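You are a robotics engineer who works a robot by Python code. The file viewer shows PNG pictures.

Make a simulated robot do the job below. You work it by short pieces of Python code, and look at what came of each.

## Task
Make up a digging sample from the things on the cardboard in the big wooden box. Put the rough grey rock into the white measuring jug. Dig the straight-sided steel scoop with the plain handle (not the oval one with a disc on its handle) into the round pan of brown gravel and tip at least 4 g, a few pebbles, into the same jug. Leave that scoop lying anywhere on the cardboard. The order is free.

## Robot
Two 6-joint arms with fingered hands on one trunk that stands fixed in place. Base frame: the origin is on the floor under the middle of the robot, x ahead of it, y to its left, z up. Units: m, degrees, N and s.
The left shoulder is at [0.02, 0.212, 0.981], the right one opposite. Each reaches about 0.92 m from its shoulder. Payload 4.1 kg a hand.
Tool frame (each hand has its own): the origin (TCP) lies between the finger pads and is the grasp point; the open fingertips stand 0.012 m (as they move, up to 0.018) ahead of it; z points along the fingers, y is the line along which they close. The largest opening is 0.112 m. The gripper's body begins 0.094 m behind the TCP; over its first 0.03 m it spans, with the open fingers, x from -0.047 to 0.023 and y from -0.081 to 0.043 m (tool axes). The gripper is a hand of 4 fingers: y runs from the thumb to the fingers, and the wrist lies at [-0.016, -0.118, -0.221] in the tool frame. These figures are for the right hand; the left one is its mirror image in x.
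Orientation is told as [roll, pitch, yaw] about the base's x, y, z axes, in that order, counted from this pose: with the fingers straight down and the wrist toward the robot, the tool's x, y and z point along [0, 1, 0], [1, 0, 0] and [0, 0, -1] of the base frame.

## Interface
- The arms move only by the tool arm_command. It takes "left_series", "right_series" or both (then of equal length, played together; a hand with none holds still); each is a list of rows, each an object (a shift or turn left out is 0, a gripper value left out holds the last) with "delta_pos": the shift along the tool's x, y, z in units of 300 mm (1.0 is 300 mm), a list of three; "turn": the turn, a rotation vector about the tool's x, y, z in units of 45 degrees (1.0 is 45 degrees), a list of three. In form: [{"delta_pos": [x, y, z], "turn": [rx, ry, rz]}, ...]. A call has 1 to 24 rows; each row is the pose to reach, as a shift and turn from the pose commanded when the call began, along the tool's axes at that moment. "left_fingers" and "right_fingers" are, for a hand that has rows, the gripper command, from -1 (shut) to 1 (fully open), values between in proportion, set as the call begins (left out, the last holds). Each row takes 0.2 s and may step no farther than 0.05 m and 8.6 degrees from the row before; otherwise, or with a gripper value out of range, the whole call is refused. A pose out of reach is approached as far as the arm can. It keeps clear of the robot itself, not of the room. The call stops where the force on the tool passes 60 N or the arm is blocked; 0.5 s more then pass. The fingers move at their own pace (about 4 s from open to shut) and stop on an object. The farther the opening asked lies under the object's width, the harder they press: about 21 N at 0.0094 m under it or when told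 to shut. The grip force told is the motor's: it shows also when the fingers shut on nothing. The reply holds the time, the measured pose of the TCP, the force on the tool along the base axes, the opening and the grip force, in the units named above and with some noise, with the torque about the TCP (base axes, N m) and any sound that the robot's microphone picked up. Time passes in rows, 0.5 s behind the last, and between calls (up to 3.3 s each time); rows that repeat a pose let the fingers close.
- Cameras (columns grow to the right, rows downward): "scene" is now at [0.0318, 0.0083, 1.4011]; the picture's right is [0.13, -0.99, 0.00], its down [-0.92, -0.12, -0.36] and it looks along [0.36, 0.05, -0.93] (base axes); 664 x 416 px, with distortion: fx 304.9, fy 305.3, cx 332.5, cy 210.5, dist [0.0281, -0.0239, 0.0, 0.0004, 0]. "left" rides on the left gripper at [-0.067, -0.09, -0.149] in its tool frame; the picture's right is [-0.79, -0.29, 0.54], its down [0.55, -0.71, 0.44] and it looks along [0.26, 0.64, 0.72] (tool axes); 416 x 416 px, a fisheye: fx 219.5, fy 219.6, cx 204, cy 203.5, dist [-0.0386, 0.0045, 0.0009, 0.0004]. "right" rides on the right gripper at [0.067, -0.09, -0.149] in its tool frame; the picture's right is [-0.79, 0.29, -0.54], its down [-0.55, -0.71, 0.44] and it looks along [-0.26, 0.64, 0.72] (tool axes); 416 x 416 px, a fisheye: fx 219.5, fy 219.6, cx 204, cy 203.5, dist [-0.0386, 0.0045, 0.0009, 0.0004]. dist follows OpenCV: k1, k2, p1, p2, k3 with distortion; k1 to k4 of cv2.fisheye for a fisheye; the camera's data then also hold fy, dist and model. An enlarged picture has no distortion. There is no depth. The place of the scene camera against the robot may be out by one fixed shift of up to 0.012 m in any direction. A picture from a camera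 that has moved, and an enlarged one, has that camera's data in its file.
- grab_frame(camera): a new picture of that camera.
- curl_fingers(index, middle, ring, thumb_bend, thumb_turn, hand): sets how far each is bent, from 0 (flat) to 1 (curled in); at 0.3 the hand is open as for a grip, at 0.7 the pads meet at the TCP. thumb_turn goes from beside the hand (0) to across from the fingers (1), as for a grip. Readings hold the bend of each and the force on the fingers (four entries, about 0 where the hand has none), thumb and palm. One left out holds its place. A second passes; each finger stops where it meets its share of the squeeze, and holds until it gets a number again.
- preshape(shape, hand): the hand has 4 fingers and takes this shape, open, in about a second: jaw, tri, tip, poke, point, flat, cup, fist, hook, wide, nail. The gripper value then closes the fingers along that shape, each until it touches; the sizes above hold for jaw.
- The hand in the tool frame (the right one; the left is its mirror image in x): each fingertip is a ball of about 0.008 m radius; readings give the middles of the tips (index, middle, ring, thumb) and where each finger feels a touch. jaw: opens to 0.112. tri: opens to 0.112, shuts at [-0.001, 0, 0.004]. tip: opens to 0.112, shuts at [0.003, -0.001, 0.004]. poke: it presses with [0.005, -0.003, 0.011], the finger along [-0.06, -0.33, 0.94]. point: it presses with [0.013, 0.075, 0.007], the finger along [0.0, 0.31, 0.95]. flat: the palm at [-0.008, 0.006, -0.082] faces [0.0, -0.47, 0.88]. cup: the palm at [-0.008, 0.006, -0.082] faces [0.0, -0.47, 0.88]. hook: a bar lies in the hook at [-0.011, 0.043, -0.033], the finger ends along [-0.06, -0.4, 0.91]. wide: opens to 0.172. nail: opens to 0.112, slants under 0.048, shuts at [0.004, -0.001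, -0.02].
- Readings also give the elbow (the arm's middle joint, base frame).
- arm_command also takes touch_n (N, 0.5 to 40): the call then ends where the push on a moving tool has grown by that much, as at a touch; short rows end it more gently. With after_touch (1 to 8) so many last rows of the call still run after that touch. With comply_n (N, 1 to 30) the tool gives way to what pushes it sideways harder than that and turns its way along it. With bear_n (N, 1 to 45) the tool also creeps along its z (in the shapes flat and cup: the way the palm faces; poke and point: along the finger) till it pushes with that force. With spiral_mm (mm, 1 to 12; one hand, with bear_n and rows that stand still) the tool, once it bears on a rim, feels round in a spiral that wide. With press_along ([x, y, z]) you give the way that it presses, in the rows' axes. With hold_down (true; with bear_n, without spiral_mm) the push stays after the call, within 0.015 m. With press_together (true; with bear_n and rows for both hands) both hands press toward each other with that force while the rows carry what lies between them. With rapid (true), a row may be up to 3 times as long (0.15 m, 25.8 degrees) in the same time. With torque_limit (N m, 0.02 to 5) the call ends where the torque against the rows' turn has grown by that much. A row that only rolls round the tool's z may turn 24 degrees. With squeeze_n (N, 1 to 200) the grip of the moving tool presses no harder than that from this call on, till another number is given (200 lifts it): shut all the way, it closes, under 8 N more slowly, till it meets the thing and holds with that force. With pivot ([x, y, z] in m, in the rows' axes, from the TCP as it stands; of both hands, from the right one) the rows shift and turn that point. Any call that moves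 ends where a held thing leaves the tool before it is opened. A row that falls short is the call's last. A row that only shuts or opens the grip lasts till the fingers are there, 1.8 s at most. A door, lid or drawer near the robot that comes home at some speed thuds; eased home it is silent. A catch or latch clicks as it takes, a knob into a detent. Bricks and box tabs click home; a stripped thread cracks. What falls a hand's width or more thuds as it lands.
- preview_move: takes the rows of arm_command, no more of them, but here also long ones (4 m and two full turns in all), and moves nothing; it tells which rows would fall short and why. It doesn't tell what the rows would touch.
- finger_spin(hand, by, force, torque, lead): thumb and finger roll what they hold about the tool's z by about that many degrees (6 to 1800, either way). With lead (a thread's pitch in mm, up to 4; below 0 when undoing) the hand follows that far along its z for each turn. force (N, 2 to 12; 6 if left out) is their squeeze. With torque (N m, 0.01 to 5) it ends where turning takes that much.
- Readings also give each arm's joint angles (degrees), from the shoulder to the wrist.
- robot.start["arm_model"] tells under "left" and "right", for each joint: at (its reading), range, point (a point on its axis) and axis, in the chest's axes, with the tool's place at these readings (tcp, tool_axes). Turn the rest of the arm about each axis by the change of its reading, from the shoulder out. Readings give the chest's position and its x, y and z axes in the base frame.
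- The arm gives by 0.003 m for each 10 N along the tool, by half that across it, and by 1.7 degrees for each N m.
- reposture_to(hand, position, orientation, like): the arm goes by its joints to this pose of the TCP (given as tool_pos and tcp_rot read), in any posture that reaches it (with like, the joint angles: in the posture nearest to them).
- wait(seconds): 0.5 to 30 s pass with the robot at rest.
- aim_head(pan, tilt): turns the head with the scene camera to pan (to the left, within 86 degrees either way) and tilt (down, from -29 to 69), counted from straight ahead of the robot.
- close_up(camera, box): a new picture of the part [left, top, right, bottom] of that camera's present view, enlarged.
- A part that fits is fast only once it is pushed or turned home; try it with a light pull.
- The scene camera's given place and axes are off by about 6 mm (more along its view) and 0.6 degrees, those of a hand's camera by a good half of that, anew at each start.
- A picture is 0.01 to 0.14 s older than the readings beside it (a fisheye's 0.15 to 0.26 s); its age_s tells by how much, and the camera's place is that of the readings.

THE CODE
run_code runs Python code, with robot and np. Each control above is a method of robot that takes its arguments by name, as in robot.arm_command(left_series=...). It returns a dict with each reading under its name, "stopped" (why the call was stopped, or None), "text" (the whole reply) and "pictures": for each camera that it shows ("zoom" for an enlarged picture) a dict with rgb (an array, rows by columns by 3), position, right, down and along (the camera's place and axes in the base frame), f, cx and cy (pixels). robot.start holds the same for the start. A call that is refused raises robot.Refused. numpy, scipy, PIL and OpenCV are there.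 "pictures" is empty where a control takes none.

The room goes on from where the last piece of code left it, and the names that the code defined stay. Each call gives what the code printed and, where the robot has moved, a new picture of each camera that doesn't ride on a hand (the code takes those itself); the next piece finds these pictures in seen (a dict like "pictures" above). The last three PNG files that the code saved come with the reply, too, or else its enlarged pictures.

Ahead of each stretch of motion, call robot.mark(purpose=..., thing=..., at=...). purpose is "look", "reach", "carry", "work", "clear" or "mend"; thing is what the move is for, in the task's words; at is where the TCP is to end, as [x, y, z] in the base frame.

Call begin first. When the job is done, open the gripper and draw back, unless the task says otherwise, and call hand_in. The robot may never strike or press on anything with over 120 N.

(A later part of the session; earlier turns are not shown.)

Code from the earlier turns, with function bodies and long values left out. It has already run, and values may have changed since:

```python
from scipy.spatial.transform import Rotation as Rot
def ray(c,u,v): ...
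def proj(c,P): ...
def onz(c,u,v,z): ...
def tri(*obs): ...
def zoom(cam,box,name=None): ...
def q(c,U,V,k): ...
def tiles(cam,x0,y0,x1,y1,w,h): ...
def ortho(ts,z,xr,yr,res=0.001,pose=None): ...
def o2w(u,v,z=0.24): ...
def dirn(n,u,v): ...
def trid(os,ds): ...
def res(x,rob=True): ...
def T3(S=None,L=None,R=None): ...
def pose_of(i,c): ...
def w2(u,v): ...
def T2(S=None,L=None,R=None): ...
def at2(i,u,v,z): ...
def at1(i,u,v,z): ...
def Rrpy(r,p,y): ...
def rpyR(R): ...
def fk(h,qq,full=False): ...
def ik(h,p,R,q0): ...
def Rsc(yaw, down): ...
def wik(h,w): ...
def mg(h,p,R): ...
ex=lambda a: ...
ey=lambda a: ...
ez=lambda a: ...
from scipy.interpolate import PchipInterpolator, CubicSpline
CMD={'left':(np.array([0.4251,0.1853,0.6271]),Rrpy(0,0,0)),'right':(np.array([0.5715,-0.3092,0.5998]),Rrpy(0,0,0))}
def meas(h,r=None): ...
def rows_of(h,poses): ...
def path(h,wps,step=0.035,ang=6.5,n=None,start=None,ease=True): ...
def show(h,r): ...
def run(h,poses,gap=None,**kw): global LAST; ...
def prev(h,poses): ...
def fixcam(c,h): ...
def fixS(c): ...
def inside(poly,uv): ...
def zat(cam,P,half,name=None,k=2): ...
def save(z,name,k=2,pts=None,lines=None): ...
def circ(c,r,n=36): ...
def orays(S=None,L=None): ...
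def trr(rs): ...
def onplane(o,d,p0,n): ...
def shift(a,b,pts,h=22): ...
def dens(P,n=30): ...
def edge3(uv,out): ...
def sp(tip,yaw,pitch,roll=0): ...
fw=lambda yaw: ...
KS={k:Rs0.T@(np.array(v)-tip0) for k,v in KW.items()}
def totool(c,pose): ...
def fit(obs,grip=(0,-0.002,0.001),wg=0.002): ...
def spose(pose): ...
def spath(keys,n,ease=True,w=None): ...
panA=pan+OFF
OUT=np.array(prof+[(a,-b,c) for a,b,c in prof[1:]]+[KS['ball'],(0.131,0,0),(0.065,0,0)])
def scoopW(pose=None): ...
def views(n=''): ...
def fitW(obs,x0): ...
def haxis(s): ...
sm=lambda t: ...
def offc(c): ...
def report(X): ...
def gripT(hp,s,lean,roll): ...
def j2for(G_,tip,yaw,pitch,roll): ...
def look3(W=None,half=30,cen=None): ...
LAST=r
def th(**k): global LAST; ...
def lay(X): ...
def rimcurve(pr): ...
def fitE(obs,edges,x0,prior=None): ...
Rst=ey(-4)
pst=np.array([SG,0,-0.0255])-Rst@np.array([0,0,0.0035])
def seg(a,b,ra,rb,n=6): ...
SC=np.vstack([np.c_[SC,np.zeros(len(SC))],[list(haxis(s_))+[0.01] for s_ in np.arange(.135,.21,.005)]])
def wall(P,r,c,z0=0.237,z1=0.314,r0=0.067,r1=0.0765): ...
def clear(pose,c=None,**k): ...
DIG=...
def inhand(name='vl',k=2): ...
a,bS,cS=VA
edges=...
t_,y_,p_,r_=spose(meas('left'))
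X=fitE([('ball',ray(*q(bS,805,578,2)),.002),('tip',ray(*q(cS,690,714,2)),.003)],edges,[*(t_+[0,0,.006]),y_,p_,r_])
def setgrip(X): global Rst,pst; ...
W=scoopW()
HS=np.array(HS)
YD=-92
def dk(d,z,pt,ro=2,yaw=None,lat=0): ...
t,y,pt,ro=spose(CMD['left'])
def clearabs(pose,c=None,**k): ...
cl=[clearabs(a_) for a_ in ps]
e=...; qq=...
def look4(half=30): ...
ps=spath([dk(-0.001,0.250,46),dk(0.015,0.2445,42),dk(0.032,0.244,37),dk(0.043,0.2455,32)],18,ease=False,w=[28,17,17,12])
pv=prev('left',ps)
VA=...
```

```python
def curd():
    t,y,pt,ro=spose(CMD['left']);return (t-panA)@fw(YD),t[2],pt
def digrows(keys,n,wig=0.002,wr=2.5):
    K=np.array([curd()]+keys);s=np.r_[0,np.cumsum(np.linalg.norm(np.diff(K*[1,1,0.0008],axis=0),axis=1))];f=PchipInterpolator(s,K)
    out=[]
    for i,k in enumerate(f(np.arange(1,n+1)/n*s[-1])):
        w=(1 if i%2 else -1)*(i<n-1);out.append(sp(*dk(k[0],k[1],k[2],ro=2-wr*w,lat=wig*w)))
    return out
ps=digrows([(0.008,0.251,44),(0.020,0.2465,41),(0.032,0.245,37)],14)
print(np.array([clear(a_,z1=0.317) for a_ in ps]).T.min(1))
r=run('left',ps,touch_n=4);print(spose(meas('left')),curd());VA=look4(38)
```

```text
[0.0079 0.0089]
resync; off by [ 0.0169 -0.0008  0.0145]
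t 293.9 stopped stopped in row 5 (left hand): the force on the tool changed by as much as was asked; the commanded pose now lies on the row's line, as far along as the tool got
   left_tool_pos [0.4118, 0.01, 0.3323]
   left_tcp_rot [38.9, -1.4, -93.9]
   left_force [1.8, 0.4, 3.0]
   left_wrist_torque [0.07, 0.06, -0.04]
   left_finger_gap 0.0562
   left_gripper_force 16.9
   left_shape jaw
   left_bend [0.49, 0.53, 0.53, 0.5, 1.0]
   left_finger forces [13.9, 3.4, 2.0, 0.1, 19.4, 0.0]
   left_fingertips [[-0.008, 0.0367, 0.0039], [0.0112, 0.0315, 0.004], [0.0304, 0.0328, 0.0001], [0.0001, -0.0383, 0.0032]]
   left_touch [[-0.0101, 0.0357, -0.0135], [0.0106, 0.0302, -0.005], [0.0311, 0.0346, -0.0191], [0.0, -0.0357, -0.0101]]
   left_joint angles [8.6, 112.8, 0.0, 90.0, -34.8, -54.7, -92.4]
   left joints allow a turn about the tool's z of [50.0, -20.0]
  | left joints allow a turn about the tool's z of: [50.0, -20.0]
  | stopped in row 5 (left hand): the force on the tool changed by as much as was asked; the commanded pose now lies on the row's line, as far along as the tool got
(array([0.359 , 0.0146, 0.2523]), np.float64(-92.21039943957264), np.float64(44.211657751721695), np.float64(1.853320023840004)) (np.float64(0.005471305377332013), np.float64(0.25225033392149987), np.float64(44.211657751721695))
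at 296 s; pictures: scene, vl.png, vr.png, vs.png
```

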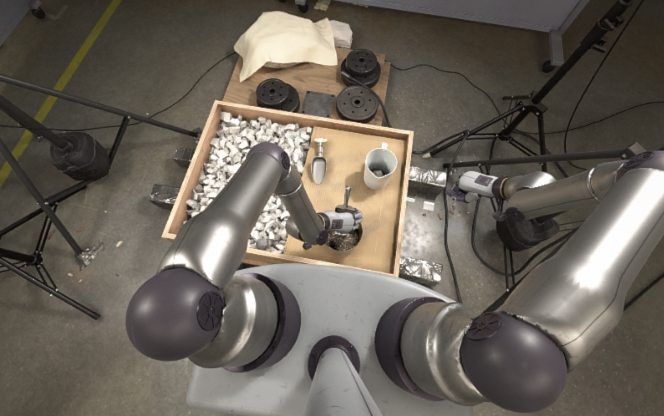

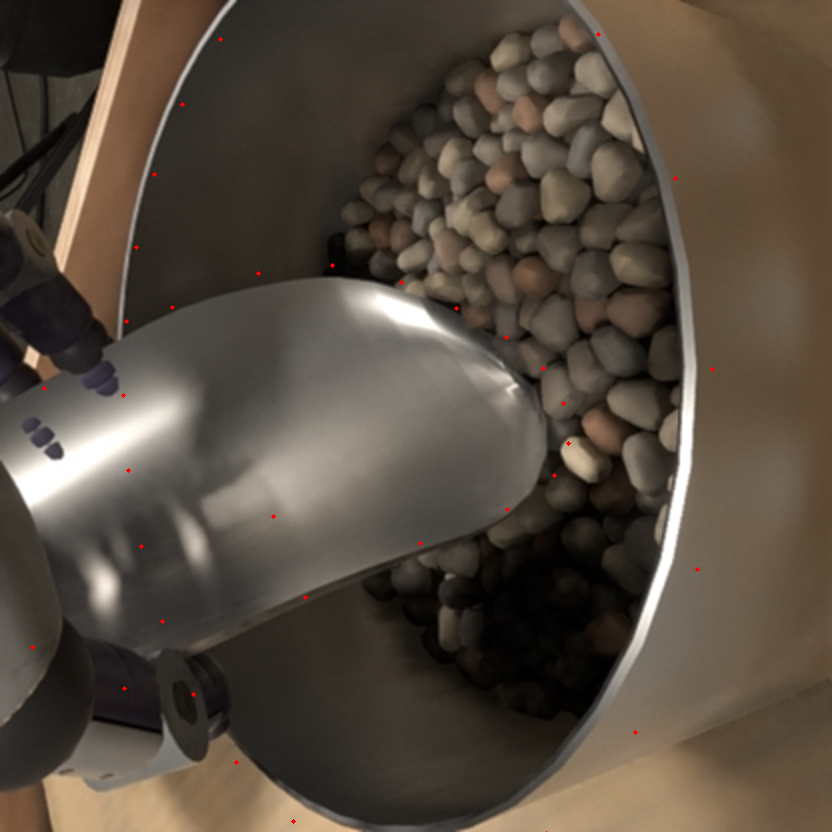

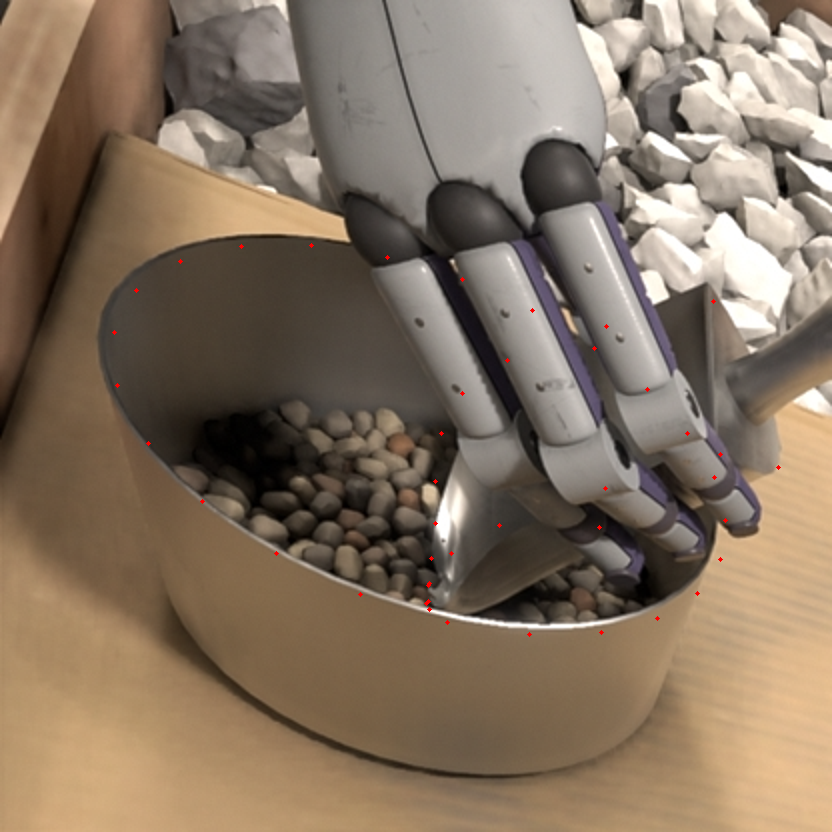

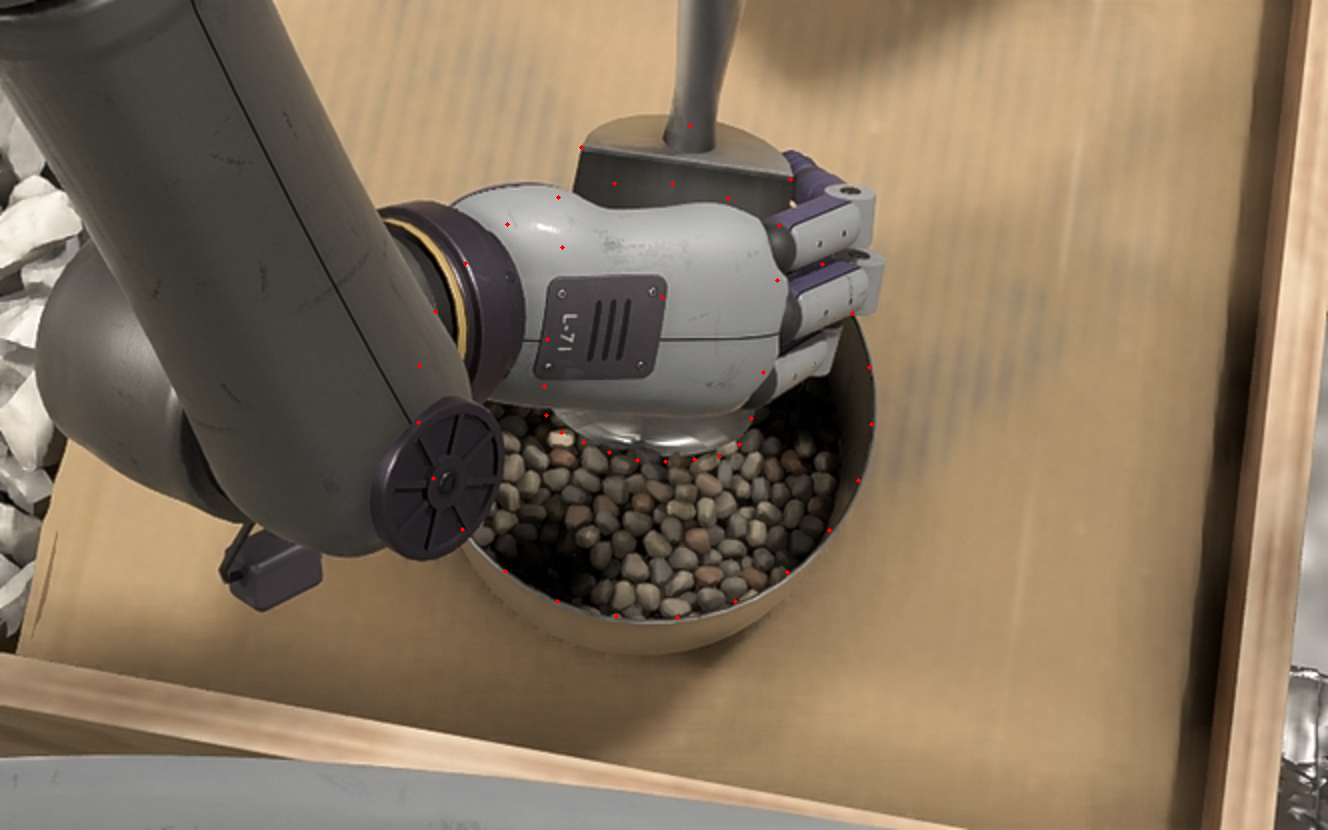

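```python
import inspect
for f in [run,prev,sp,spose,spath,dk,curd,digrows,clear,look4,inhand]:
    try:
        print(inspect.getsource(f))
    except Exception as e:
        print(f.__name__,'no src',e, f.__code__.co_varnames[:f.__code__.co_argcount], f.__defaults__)
print(curd())
cams=look4(0.09)
```

```text
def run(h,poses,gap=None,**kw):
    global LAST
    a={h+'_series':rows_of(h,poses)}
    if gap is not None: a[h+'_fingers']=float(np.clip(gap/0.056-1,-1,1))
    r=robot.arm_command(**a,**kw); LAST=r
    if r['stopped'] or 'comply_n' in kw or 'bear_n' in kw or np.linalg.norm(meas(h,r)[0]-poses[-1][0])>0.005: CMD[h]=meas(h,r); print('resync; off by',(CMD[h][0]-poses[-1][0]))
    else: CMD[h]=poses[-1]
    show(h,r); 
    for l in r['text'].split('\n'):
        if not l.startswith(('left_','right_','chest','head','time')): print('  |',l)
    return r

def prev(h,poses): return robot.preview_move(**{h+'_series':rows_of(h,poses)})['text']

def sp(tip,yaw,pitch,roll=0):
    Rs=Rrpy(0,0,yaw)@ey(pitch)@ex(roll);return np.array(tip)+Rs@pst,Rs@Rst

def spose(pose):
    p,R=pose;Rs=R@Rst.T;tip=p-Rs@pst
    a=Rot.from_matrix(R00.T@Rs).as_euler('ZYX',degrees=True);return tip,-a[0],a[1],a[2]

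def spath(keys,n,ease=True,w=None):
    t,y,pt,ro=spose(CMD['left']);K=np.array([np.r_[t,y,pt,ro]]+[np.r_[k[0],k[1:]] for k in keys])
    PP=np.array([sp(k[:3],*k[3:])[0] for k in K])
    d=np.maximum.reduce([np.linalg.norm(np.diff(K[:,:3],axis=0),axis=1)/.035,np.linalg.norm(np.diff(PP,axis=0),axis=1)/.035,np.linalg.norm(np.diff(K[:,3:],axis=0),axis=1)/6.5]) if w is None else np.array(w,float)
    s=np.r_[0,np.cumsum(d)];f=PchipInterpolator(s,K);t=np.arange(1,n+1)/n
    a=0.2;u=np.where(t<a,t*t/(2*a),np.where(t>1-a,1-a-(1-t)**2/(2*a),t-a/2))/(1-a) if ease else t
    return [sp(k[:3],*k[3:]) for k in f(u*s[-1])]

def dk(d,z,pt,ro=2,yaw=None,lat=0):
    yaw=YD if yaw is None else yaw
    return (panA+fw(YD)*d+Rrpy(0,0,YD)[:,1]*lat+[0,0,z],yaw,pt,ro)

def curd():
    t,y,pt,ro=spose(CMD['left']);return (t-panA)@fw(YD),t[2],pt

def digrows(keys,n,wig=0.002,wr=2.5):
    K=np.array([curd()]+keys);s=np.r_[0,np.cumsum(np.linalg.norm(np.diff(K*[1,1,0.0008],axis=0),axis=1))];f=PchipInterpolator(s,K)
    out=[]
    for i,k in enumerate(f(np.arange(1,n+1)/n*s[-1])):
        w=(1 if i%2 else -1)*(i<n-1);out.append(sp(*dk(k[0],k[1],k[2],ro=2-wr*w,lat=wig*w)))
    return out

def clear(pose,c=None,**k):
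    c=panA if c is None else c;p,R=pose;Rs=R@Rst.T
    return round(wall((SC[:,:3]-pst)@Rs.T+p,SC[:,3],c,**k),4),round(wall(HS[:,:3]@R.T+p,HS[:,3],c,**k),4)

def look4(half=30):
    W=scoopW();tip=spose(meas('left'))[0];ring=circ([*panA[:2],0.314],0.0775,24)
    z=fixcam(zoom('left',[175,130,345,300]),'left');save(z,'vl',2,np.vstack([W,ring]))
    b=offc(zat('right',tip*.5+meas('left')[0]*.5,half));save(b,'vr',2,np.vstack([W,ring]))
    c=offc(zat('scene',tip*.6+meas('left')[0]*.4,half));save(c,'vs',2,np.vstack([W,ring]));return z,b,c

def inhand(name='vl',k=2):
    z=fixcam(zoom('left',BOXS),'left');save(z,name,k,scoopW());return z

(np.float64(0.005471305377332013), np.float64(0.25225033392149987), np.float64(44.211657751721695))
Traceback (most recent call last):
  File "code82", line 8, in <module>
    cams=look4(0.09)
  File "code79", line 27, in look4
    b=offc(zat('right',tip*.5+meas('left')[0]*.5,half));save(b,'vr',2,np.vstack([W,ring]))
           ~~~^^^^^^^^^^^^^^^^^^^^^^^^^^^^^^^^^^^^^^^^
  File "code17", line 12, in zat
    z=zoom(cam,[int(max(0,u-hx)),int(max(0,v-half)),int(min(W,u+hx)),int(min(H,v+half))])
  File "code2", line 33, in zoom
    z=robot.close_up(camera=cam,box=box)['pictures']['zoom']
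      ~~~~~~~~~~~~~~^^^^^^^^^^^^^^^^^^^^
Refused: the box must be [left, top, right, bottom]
at 299 s; pictures: vl.png
```

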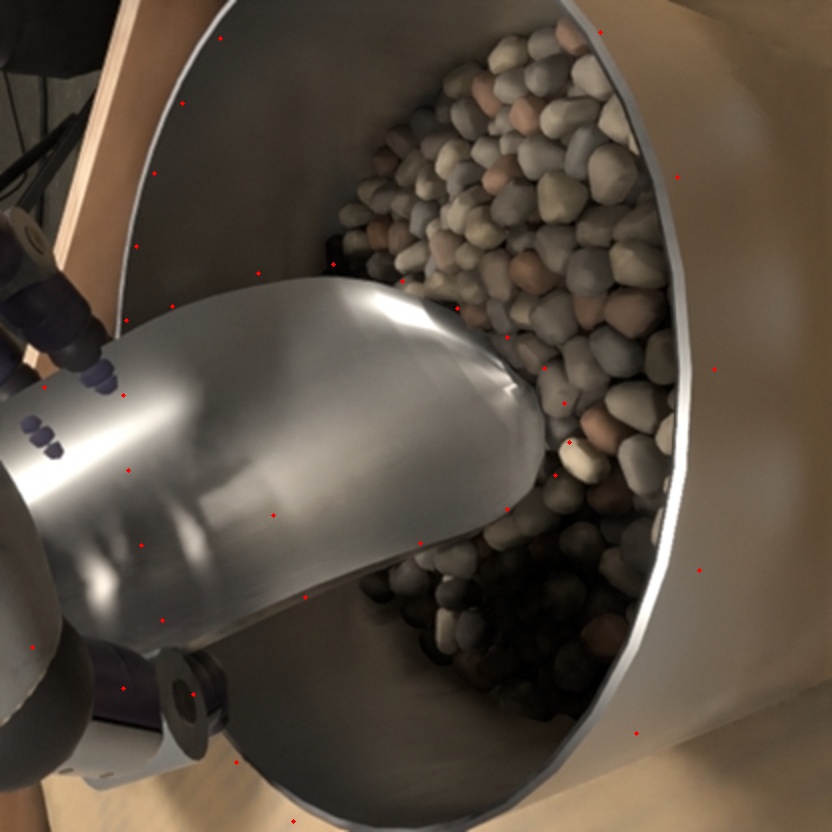

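```python
cams=look4(35)
print(LAST['text'])
print(Rst,pst)
print(SC.shape,HS.shape)
```

```text
time_s: 293.9
left_tool_pos: [0.4118, 0.01, 0.3323]
left_tcp_rot: [38.9, -1.4, -93.9]
left_force: [1.8, 0.4, 3.0]
left_wrist_torque: [0.07, 0.06, -0.04]
left_finger_gap: 0.0562
left_gripper_force: 16.9
left_shape: jaw
left_bend: [0.49, 0.53, 0.53, 0.5, 1.0]
left_finger forces: [13.9, 3.4, 2.0, 0.1, 19.4, 0.0]
left_fingertips: [[-0.008, 0.0367, 0.0039], [0.0112, 0.0315, 0.004], [0.0304, 0.0328, 0.0001], [0.0001, -0.0383, 0.0032]]
left_touch: [[-0.0101, 0.0357, -0.0135], [0.0106, 0.0302, -0.005], [0.0311, 0.0346, -0.0191], [0.0, -0.0357, -0.0101]]
left_joint angles: [8.6, 112.8, 0.0, 90.0, -34.8, -54.7, -92.4]
left_elbow: [0.3456, 0.1967, 0.7974]
right_tool_pos: [0.4676, -0.351, 0.4803]
right_tcp_rot: [0.0, -0.2, 54.8]
right_force: [0.8, 0.0, 0.3]
right_wrist_torque: [0.01, 0.02, -0.02]
right_finger_gap: 0.0423
right_gripper_force: 0.0
right_shape: fingers
right_bend: [0.97, 1.0, 1.0, 0.98, 0.79]
right_finger forces: [0.0, 0.1, 0.0, 0.0, 0.0, 0.0]
right_fingertips: [[0.0053, -0.0179, -0.0464], [-0.0117, -0.0239, -0.0498], [-0.0268, -0.0282, -0.0569], [0.0259, 0.0362, -0.0391]]
right_joint angles: [40.0, 71.9, 0.0, 98.1, -92.7, -21.6, -3.9]
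right_elbow: [0.3011, -0.4607, 0.9774]
left joints allow a turn about the tool's z of: [50.0, -20.0]
chest position: [-0.0006, 0.0001, 0.9807]
chest axes: [[1.0, 0.0, 0.0], [0.0, 1.0, 0.0], [0.0, 0.0, 1.0]]
head pan, tilt: [7.7, 68.8]
stopped in row 5 (left hand): the force on the tool changed by as much as was asked; the commanded pose now lies on the row's line, as far along as the tool got
[[ 0.9957 -0.0041 -0.093 ]
 [ 0.0106  0.9975  0.0697]
 [ 0.0925 -0.0704  0.9932]] [ 0.0937  0.0019 -0.0206]
(939, 4) (48, 4)
at 304 s; pictures: vl.png, vr.png, vs.png
```

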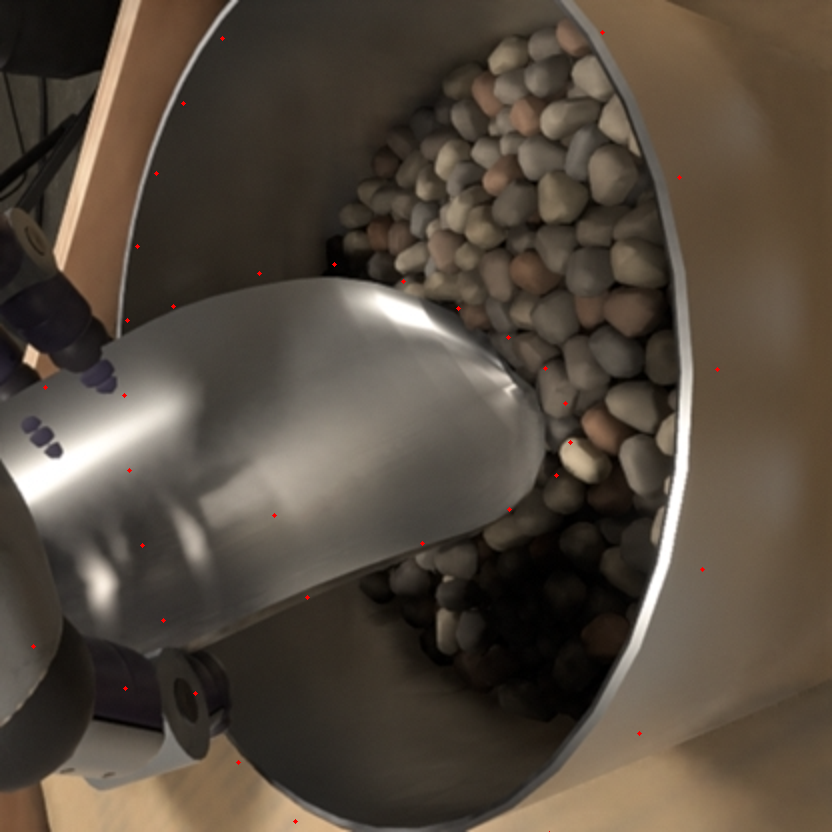

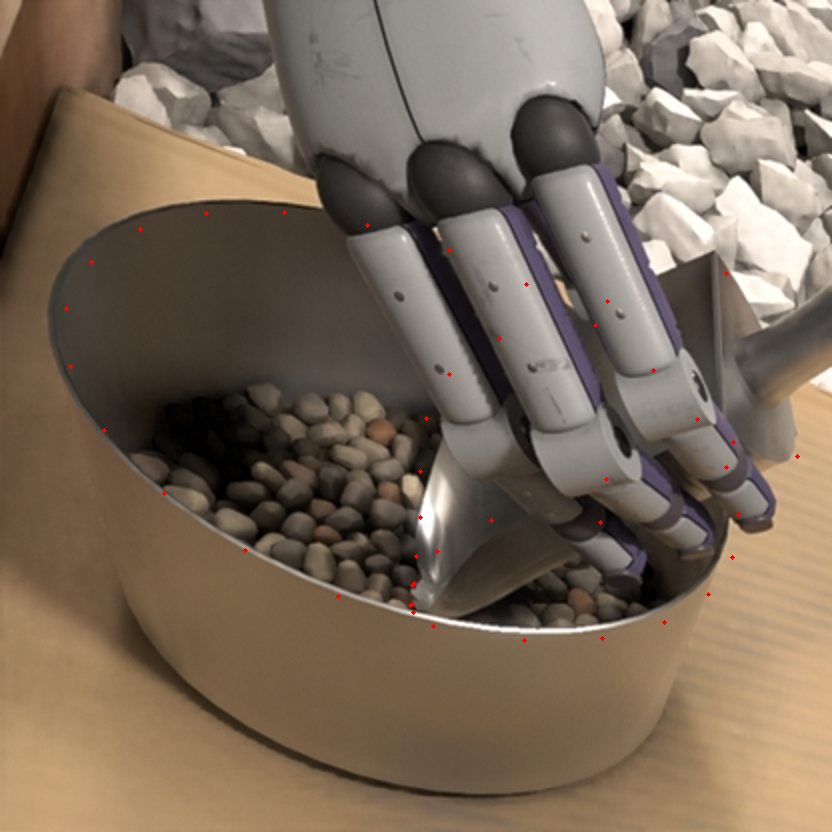

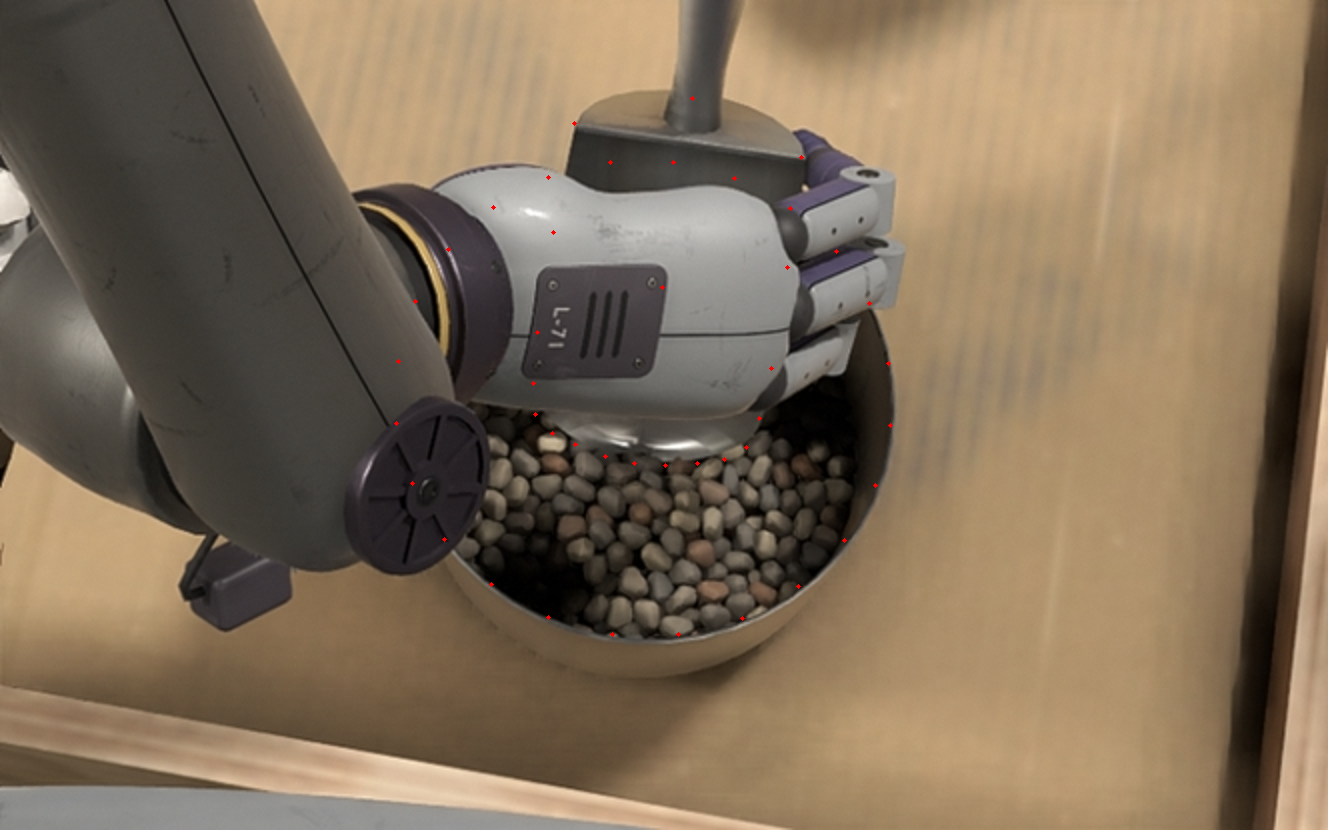

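```python
tip=spose(meas('left'))[0]
b=offc(zat('right',tip+[0.01,0,0.01],14));save(b,'vr',2,None)
c=offc(zat('scene',tip,14));save(c,'vs',2,None)
z=fixcam(zoom('left',[245,175,325,255]),'left');save(z,'vl',2,None)
print(KS);print(OUT.round(4))
m=abs(SC[:,1])<0.002;print(SC[m].round(4))
```

```text
{'BL': array([ 0.1305, -0.0352, -0.0334]), 'BR': array([ 0.131 ,  0.0347, -0.0335]), 'tip': array([0., 0., 0.]), 'grip': array([ 0.1574, -0.0007, -0.0225]), 'ball': array([ 0.2089, -0.001 , -0.0262])}
[[ 0.      0.      0.    ]
 [ 0.002   0.01   -0.0015]
 [ 0.007   0.02   -0.006 ]
 [ 0.014   0.028  -0.014 ]
 [ 0.025   0.034  -0.024 ]
 [ 0.04    0.036  -0.032 ]
 [ 0.06    0.037  -0.036 ]
 [ 0.095   0.0365 -0.036 ]
 [ 0.131   0.035  -0.0335]
 [ 0.002  -0.01   -0.0015]
 [ 0.007  -0.02   -0.006 ]
 [ 0.014  -0.028  -0.014 ]
 [ 0.025  -0.034  -0.024 ]
 [ 0.04   -0.036  -0.032 ]
 [ 0.06   -0.037  -0.036 ]
 [ 0.095  -0.0365 -0.036 ]
 [ 0.131  -0.035  -0.0335]
 [ 0.2089 -0.001  -0.0262]
 [ 0.131   0.      0.    ]
 [ 0.065   0.      0.    ]]
[[ 0.     -0.     -0.      0.    ]
 [ 0.003  -0.     -0.      0.    ]
 [ 0.006  -0.     -0.      0.    ]
 [ 0.009  -0.     -0.      0.    ]
 [ 0.012  -0.     -0.      0.    ]
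 [ 0.015  -0.     -0.      0.    ]
 [ 0.018  -0.     -0.      0.    ]
 [ 0.021  -0.     -0.      0.    ]
 [ 0.024  -0.     -0.      0.    ]
 [ 0.027  -0.     -0.      0.    ]
 [ 0.03   -0.     -0.      0.    ]
 [ 0.033  -0.     -0.      0.    ]
 [ 0.036  -0.     -0.      0.    ]
 [ 0.039  -0.     -0.      0.    ]
 [ 0.042  -0.     -0.      0.    ]
 [ 0.045  -0.     -0.      0.    ]
 [ 0.048  -0.     -0.      0.    ]
 [ 0.051  -0.     -0.      0.    ]
 [ 0.054  -0.     -0.      0.    ]
 [ 0.057  -0.     -0.      0.    ]
 [ 0.06   -0.     -0.      0.    ]
 [ 0.063  -0.     -0.      0.    ]
 [ 0.066  -0.     -0.      0.    ]
 [ 0.069  -0.     -0.      0.    ]
 [ 0.072  -0.     -0.      0.    ]
 [ 0.075  -0.     -0.      0.    ]
 [ 0.078  -0.     -0.      0.    ]
 [ 0.081  -0.     -0.      0.    ]
 [ 0.084  -0.     -0.      0.    ]
 [ 0.087  -0.     -0.      0.    ]
 [ 0.09   -0.     -0.      0.    ]
 [ 0.093  -0.     -0.      0.    ]
 [ 0.096  -0.     -0.      0.    ]
 [ 0.099  -0.     -0.      0.    ]
 [ 0.102  -0.     -0.      0.    ]
 [ 0.105  -0.     -0.      0.    ]
 [ 0.108  -0.     -0.      0.    ]
 [ 0.111  -0.     -0.      0.    ]
 [ 0.114  -0.     -0.      0.    ]
 [ 0.117  -0.     -0.      0.    ]
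 [ 0.12   -0.     -0.      0.    ]
 [ 0.123  -0.     -0.      0.    ]
 [ 0.126  -0.     -0.      0.    ]
 [ 0.129  -0.     -0.      0.    ]
 [ 0.135  -0.0005 -0.0209  0.01  ]
 [ 0.14   -0.0005 -0.0213  0.01  ]
 [ 0.145  -0.0006 -0.0216  0.01  ]
 [ 0.15   -0.0006 -0.022   0.01  ]
 [ 0.155  -0.0006 -0.0224  0.01  ]
 [ 0.16   -0.0007 -0.0227  0.01  ]
 [ 0.165  -0.0007 -0.0231  0.01  ]
 [ 0.17   -0.0007 -0.0234  0.01  ]
 [ 0.175  -0.0008 -0.0238  0.01  ]
 [ 0.18   -0.0008 -0.0242  0.01  ]
 [ 0.185  -0.0008 -0.0245  0.01  ]
 [ 0.19   -0.0009 -0.0249  0.01  ]
 [ 0.195  -0.0009 -0.0252  0.01  ]
 [ 0.2    -0.0009 -0.0256  0.01  ]
 [ 0.205  -0.001  -0.0259  0.01  ]]
at 309 s; pictures: vr.png, vs.png, vl.png
```

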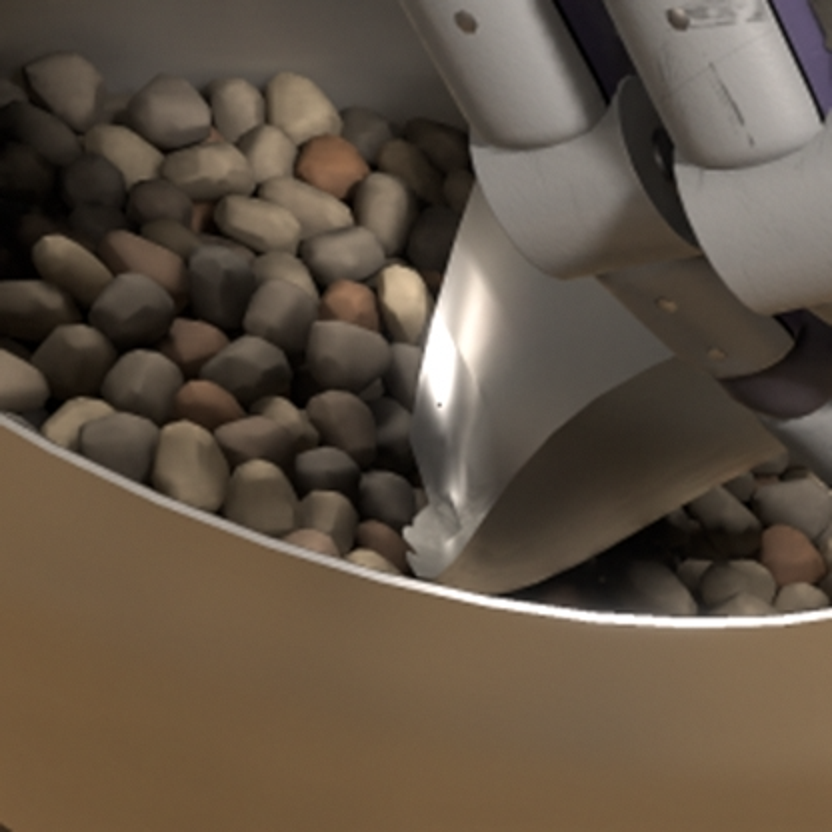

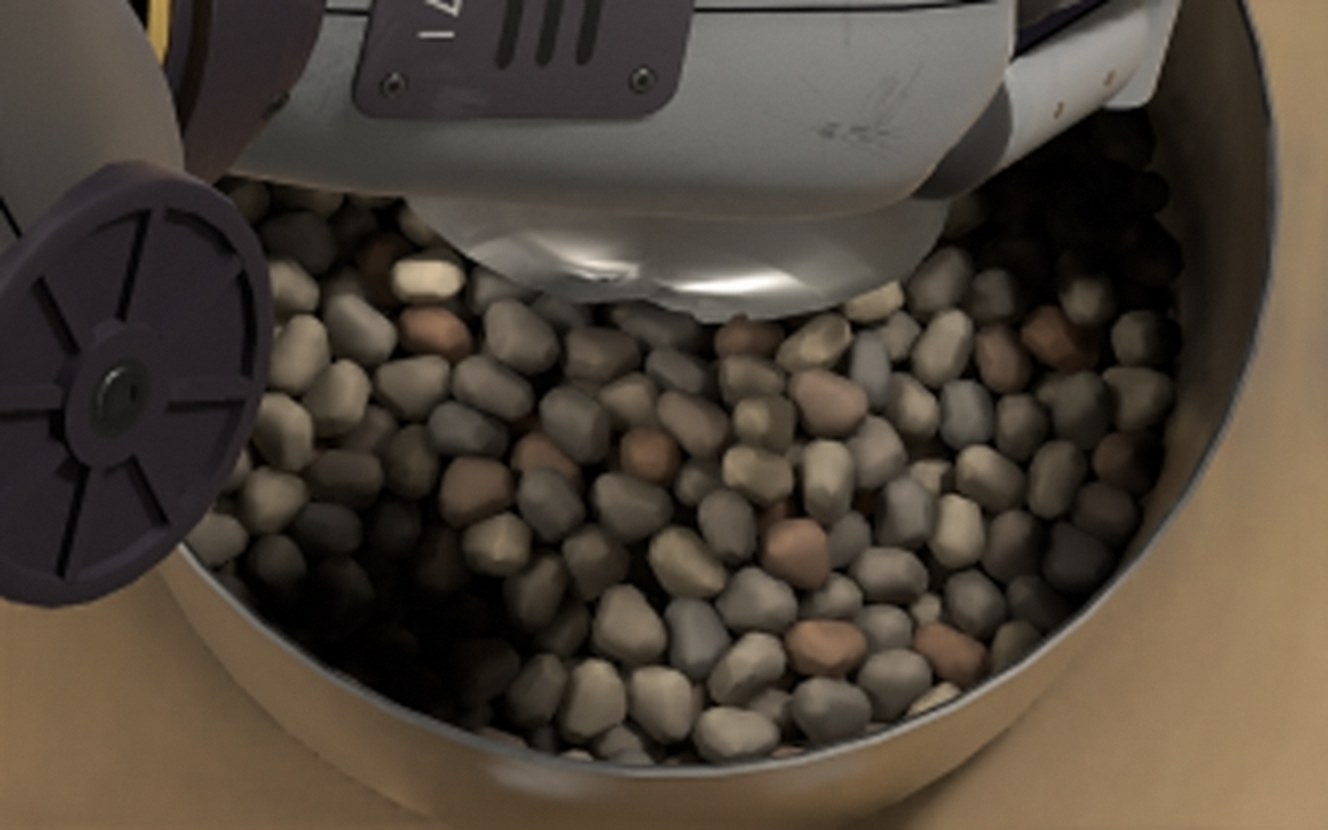

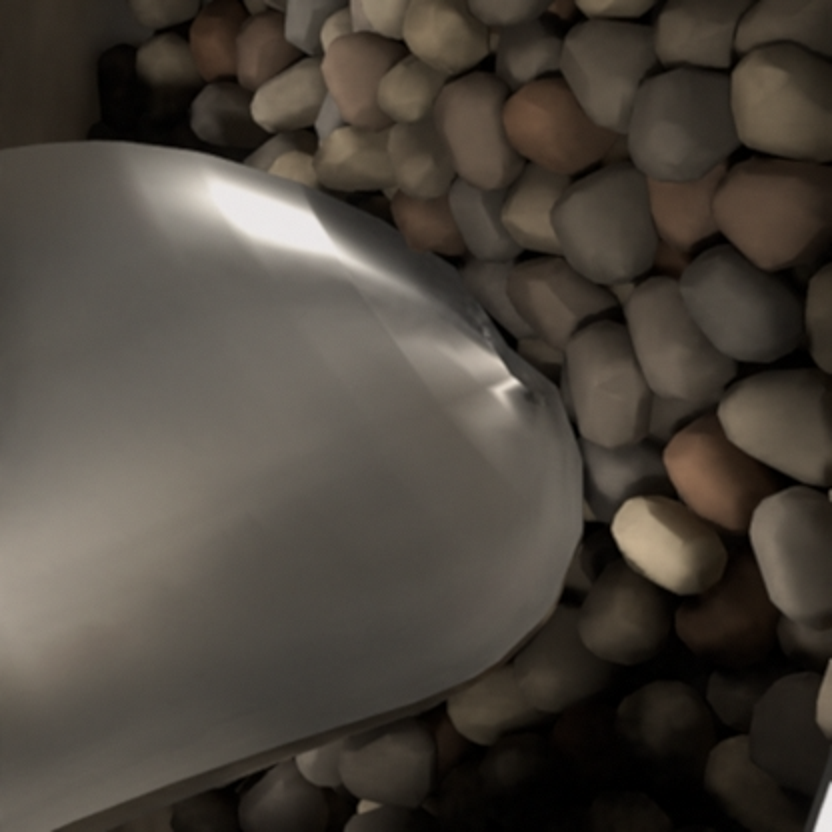

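```python
def tri(rs):
    A=sum(np.eye(3)-np.outer(d,d) for o,d in rs);B=sum((np.eye(3)-np.outer(d,d))@o for o,d in rs);P=np.linalg.solve(A,B)
    return P.round(4),[round(float(np.linalg.norm(np.cross(P-o,d))),4) for o,d in rs]
rr=lambda cam,u,v: ray(cam,u/2-0.25,v/2-0.25)
for n,(l,r_,s) in {'cream':((667,543),(403,302),(427,280)),'orange':((718,478),(349,312),(436,332)),'dent':((517,358),(428,500),(640,302)),'grey':((608,383),(385,500),(603,352)),'or2':((560,125),(205,408),(649,455))}.items():
    print(n,tri([rr(z,*l),rr(b,*r_),rr(c,*s)]),tri([rr(z,*l),rr(c,*s)]))
print(spose(meas('left')))
```

```text
cream (array([0.358 , 0.041 , 0.2657]), [0.0006, 0.0004, 0.0008]) (array([0.3572, 0.0415, 0.2678]), [0.0003, 0.0003])
orange (array([0.3521, 0.0391, 0.2631]), [0.0005, 0.0003, 0.0006]) (array([0.3514, 0.0396, 0.2651]), [0.0001, 0.0001])
dent (array([0.3618, 0.0138, 0.2574]), [0.0005, 0.0002, 0.0005]) (array([0.3615, 0.014 , 0.2581]), [0.0004, 0.0004])
grey (array([0.3576, 0.0185, 0.2516]), [0.0029, 0.0008, 0.0021]) (array([0.3575, 0.0189, 0.2526]), [0.0025, 0.0025])
or2 (array([0.3382, 0.01  , 0.2669]), [0.0002, 0.0003, 0.0001]) (array([0.3383, 0.0101, 0.2671]), [0.0, 0.0])
(array([0.359 , 0.0146, 0.2523]), np.float64(-92.21039943957264), np.float64(44.211657751721695), np.float64(1.853320023840004))
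at 309 s; pictures: none, as the robot has not moved
```

```python
P=digrows([(0.02,0.2505,43),(0.036,0.248,39)],8,wig=0.001,wr=1.0)
print([clear(p) for p in P]);pv=prev('left',P);print(pv[:80])
if pv.startswith('every'):
    robot.mark(purpose='work',thing='scoop in the pan of brown gravel',at=P[-1][0].tolist())
    r=run('left',P,touch_n=6,squeeze_n=21);print(curd())
    cams=look4(35)
```

```text
[(np.float64(0.015), np.float64(0.0139)), (np.float64(0.0168), np.float64(0.0152)), (np.float64(0.0183), np.float64(0.0171)), (np.float64(0.0197), np.float64(0.0186)), (np.float64(0.0205), np.float64(0.0199)), (np.float64(0.0207), np.float64(0.021)), (np.float64(0.0203), np.float64(0.0212)), (np.float64(0.0195), np.float64(0.0215))]
every row is in reach
left fingertips at the last pose, as now bent (base frame)
resync; off by [0.012  0.0003 0.0088]
t 314.0 stopped stopped in row 6 (left hand): the force on the tool changed by as much as was asked; the commanded pose now lies on the row's line, as far along as the tool got
   left_tool_pos [0.4004, 0.0113, 0.3317]
   left_tcp_rot [37.5, -1.4, -93.5]
   left_force [2.0, 0.6, 4.1]
   left_wrist_torque [0.03, 0.01, 0.0]
   left_finger_gap 0.055
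   left_gripper_force 21.0
   left_shape jaw
   left_bend [0.49, 0.54, 0.55, 0.5, 1.0]
   left_finger forces [18.3, 2.9, 2.0, 0.0, 23.1, 0.0]
   left_fingertips [[-0.0093, 0.037, 0.0039], [0.0103, 0.0307, 0.0041], [0.0308, 0.0296, -0.0013], [-0.0006, -0.0364, 0.0028]]
   left_touch [[-0.0113, 0.0355, -0.014], [0.0105, 0.0313, -0.0069], [0.0308, 0.0331, -0.0198], [-0.0018, -0.035, -0.0098]]
   left_joint angles [8.7, 112.7, 0.0, 91.9, -33.8, -55.1, -92.8]
   left joints allow a turn about the tool's z of [50.0, -20.0]
  | left joints allow a turn about the tool's z of: [50.0, -20.0]
  | stopped in row 6 (left hand): the force on the tool changed by as much as was asked; the commanded pose now lies on the row's line, as far along as the tool got
(np.float64(0.0188652277914759), np.float64(0.25296782696184417), np.float64(42.81265820508798))
at 315 s; pictures: scene, vl.png, vr.png, vs.png
```

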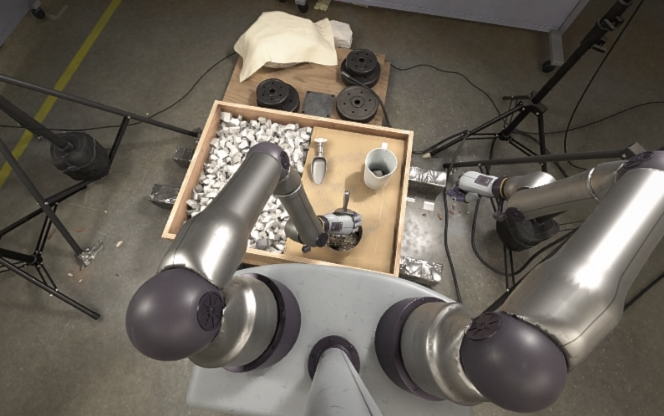

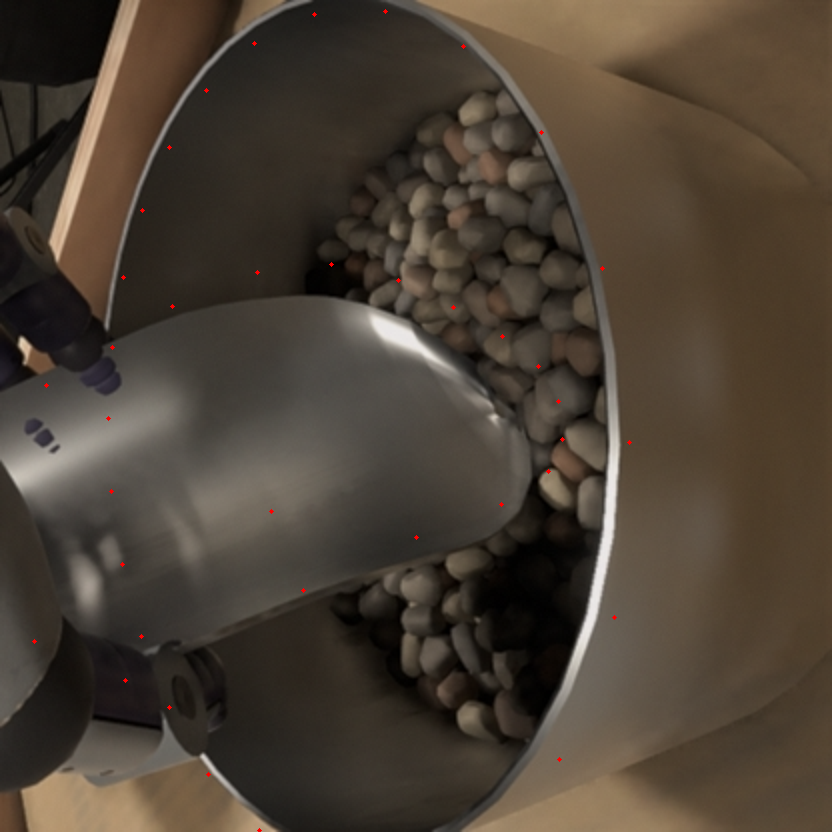

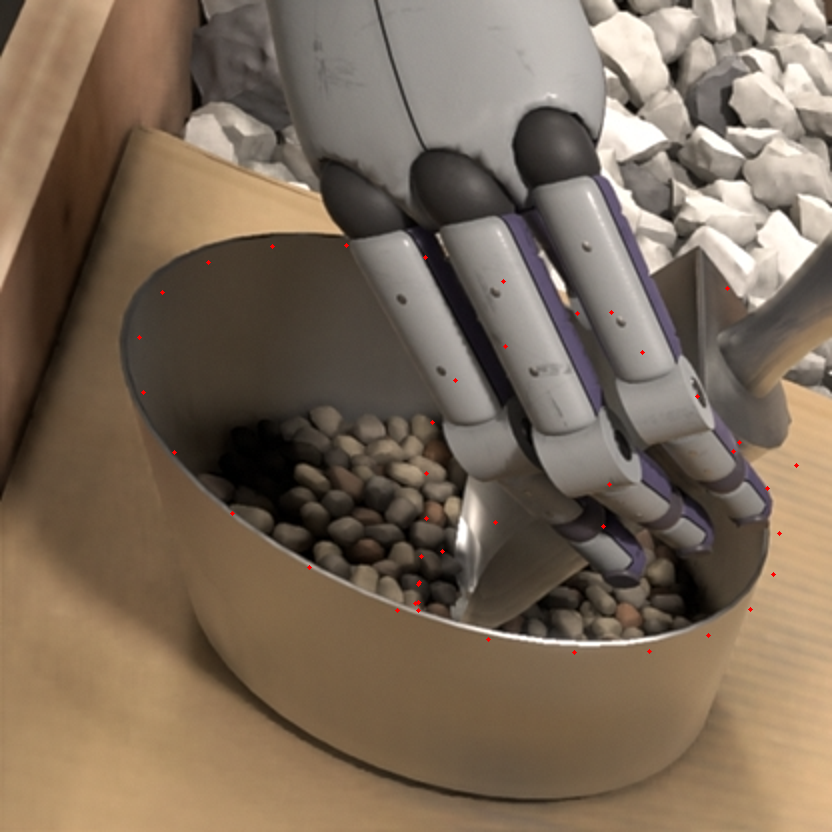

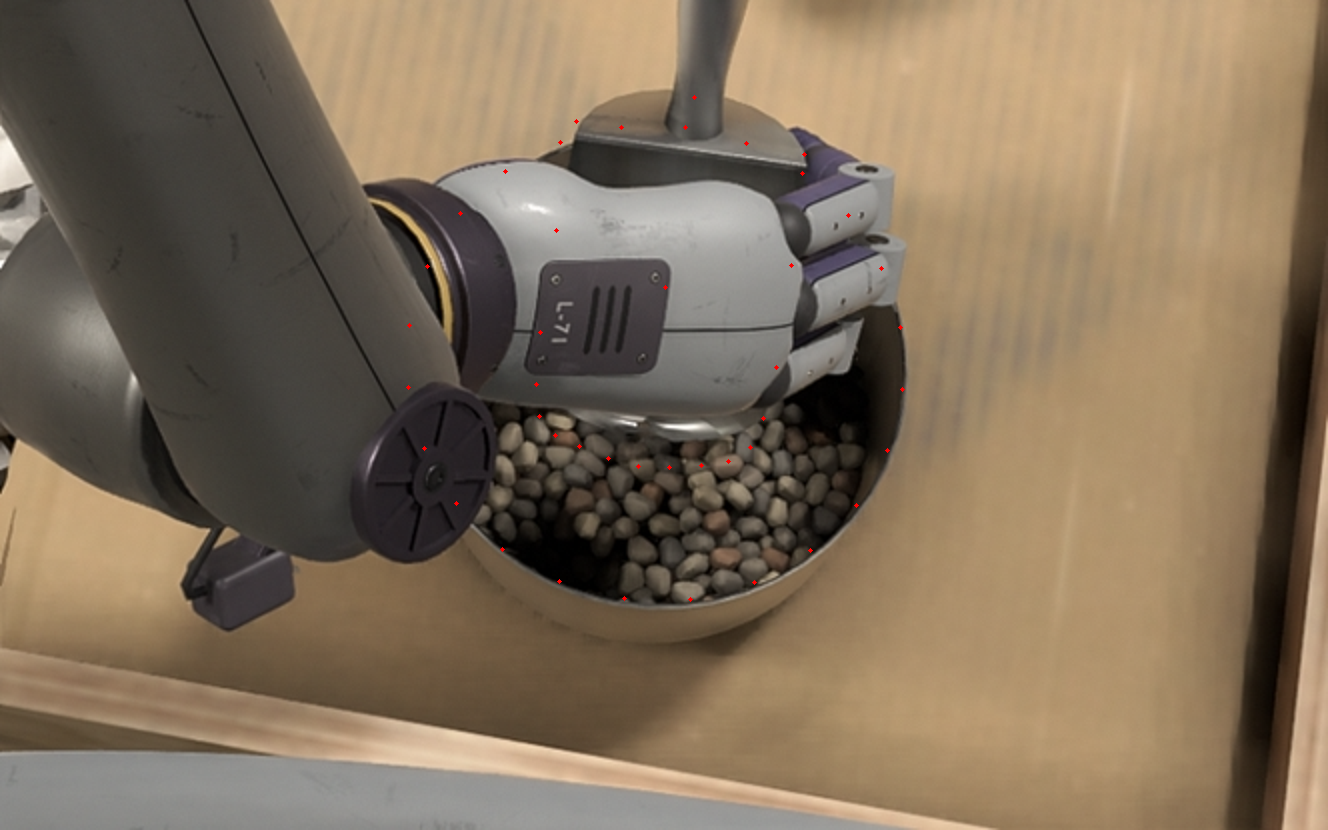

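```python
z,b,c=cams
print(tri([rr(z,495,398),rr(c,655,428),rr(b,462,597)]))
print(tri([rr(c,574,137),rr(b,698,248)]))
KS['dent']=np.array([0.002,0,-0.001])
obs=[('dent',rr(z,495,398),.001),('dent',rr(c,655,428),.001),('dent',rr(b,462,597),.002),('BL',rr(c,574,137),.001),('BL',rr(b,698,248),.001),('BR',rr(c,807,166),.001)]
t_,y_,p_,r_=spose(meas('left'))
X=fitW(obs,np.r_[t_,y_,p_,r_]);report(X)
print(t_,y_,p_,r_)
Rst0,pst0=Rst.copy(),pst.copy()
```

```text
(array([0.358 , 0.0125, 0.2546]), [0.0007, 0.001, 0.0007])
(array([0.4105, 0.0468, 0.3758]), [0.0002, 0.0002])
tip,yaw,pitch,roll [  0.358    0.0123   0.2517 -90.4633  52.6272   0.9992] res [0.5416 0.6925 0.7326 0.4121 0.2049 0.3278]
BL [0.4105 0.0465 0.376 ] tool [ 0.0338 -0.0346 -0.031 ]
BR [ 0.4111 -0.0234  0.3757] tool [ 0.0364  0.0351 -0.0265]
tip [0.358  0.0123 0.2517] tool [-0.0823 -0.0004  0.0377]
grip [0.4357 0.0119 0.3904] tool [ 0.0637 -0.0013 -0.0252]
ball [0.464  0.012  0.4336] tool [ 0.1124 -0.0021 -0.0423]
dent [0.3585 0.0123 0.2539] tool [-0.0807 -0.0003  0.0362]
[[ 0.965   0.0317  0.2603]
 [-0.0127  0.9972 -0.0743]
 [-0.2619  0.0684  0.9627]]
[0.3457 0.0157 0.253 ] -91.8829442984261 42.81265820508798 1.908998713081705
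at 315 s; pictures: none, as the robot has not moved
```

```python
def table():
    for d in [0.005,0.015,0.025,0.035,0.045,0.055]:
        print(d,[(pt,)+tuple(int(1000*x) for x in clear(sp(*dk(d,0.252,pt)))) for pt in [48,44,40,36,32,28,24]])
table()
setgrip(X);table()
```

```text
0.005 [(48, 19, 16), (44, 12, 11), (40, 4, 5), (36, -1, 0), (32, -13, -7), (28, -27, -11), (24, -37, -22)]
0.015 [(48, 26, 22), (44, 19, 17), (40, 11, 11), (36, 3, 6), (32, -5, 0), (28, -20, -5), (24, -27, -13)]
0.025 [(48, 30, 28), (44, 25, 23), (40, 17, 18), (36, 9, 11), (32, 1, 5), (28, -10, 0), (24, -17, -4)]
0.035 [(48, 24, 30), (44, 25, 28), (40, 24, 24), (36, 15, 18), (32, 6, 12), (28, -2, 5), (24, -7, 0)]
0.045 [(48, 16, 30), (44, 18, 30), (40, 20, 28), (36, 21, 24), (32, 13, 16), (28, 7, 8), (24, 2, 0)]
0.055 [(48, 8, 26), (44, 10, 27), (40, 11, 27), (36, 12, 27), (32, 13, 21), (28, 13, 13), (24, 8, 6)]
pst [ 0.0893  0.0004 -0.0149] Rst [ -4.1406 -15.1507   1.2896]
0.005 [(48, 19, 10), (44, 12, 5), (40, 4, 0), (36, -1, -4), (32, -13, -12), (28, -27, -17), (24, -37, -39)]
0.015 [(48, 26, 17), (44, 19, 12), (40, 11, 6), (36, 3, 0), (32, -5, -3), (28, -20, -8), (24, -27, -30)]
0.025 [(48, 30, 23), (44, 25, 19), (40, 17, 13), (36, 9, 6), (32, 1, 1), (28, -10, 0), (24, -17, -20)]
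0.035 [(48, 24, 27), (44, 25, 24), (40, 24, 17), (36, 15, 9), (32, 6, 1), (28, -2, -6), (24, -7, -11)]
0.045 [(48, 16, 28), (44, 18, 26), (40, 20, 22), (36, 21, 14), (32, 13, 7), (28, 7, 1), (24, 2, -3)]
0.055 [(48, 8, 26), (44, 10, 26), (40, 11, 24), (36, 12, 21), (32, 13, 14), (28, 13, 9), (24, 8, 4)]
at 315 s; pictures: none, as the robot has not moved
```

```python
robot.mark(purpose='mend',thing='scoop',at=meas('left')[0].tolist())
r=robot.curl_fingers(ring=0.62,hand='left');LAST=r;show('left',r);print(r['text'].split('\n')[-1])
cams=look4(35)
```

```text
t 316.4 stopped None
   left_tool_pos [0.4003, 0.0113, 0.3301]
   left_tcp_rot [37.0, -0.9, -93.0]
   left_force [3.0, 0.6, 5.0]
   left_mean force [3.55, 0.63, 4.51]
   left_wrist_torque [0.06, 0.06, -0.03]
   left_finger_gap 0.0597
   left_gripper_force 18.6
   left_shape fingers
   left_bend [0.48, 0.53, 0.54, 0.5, 1.0]
   left_finger forces [10.1, 4.2, 4.2, 0.1, 19.1, 0.0]
   left_fingertips [[-0.0108, 0.0382, 0.0038], [0.0103, 0.0307, 0.0041], [0.0308, 0.0303, 0.0025], [-0.0008, -0.0349, 0.0018]]
   left_touch [[-0.0103, 0.0384, -0.0146], [0.0102, 0.0321, -0.0087], [0.0306, 0.0332, -0.0185], [-0.0019, -0.0334, -0.0104]]
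   left_joint angles [8.0, 112.6, 0.0, 91.8, -32.6, -54.9, -92.5]
head pan, tilt: [7.7, 68.8]
at 318 s; pictures: scene, vl.png, vr.png, vs.png
```

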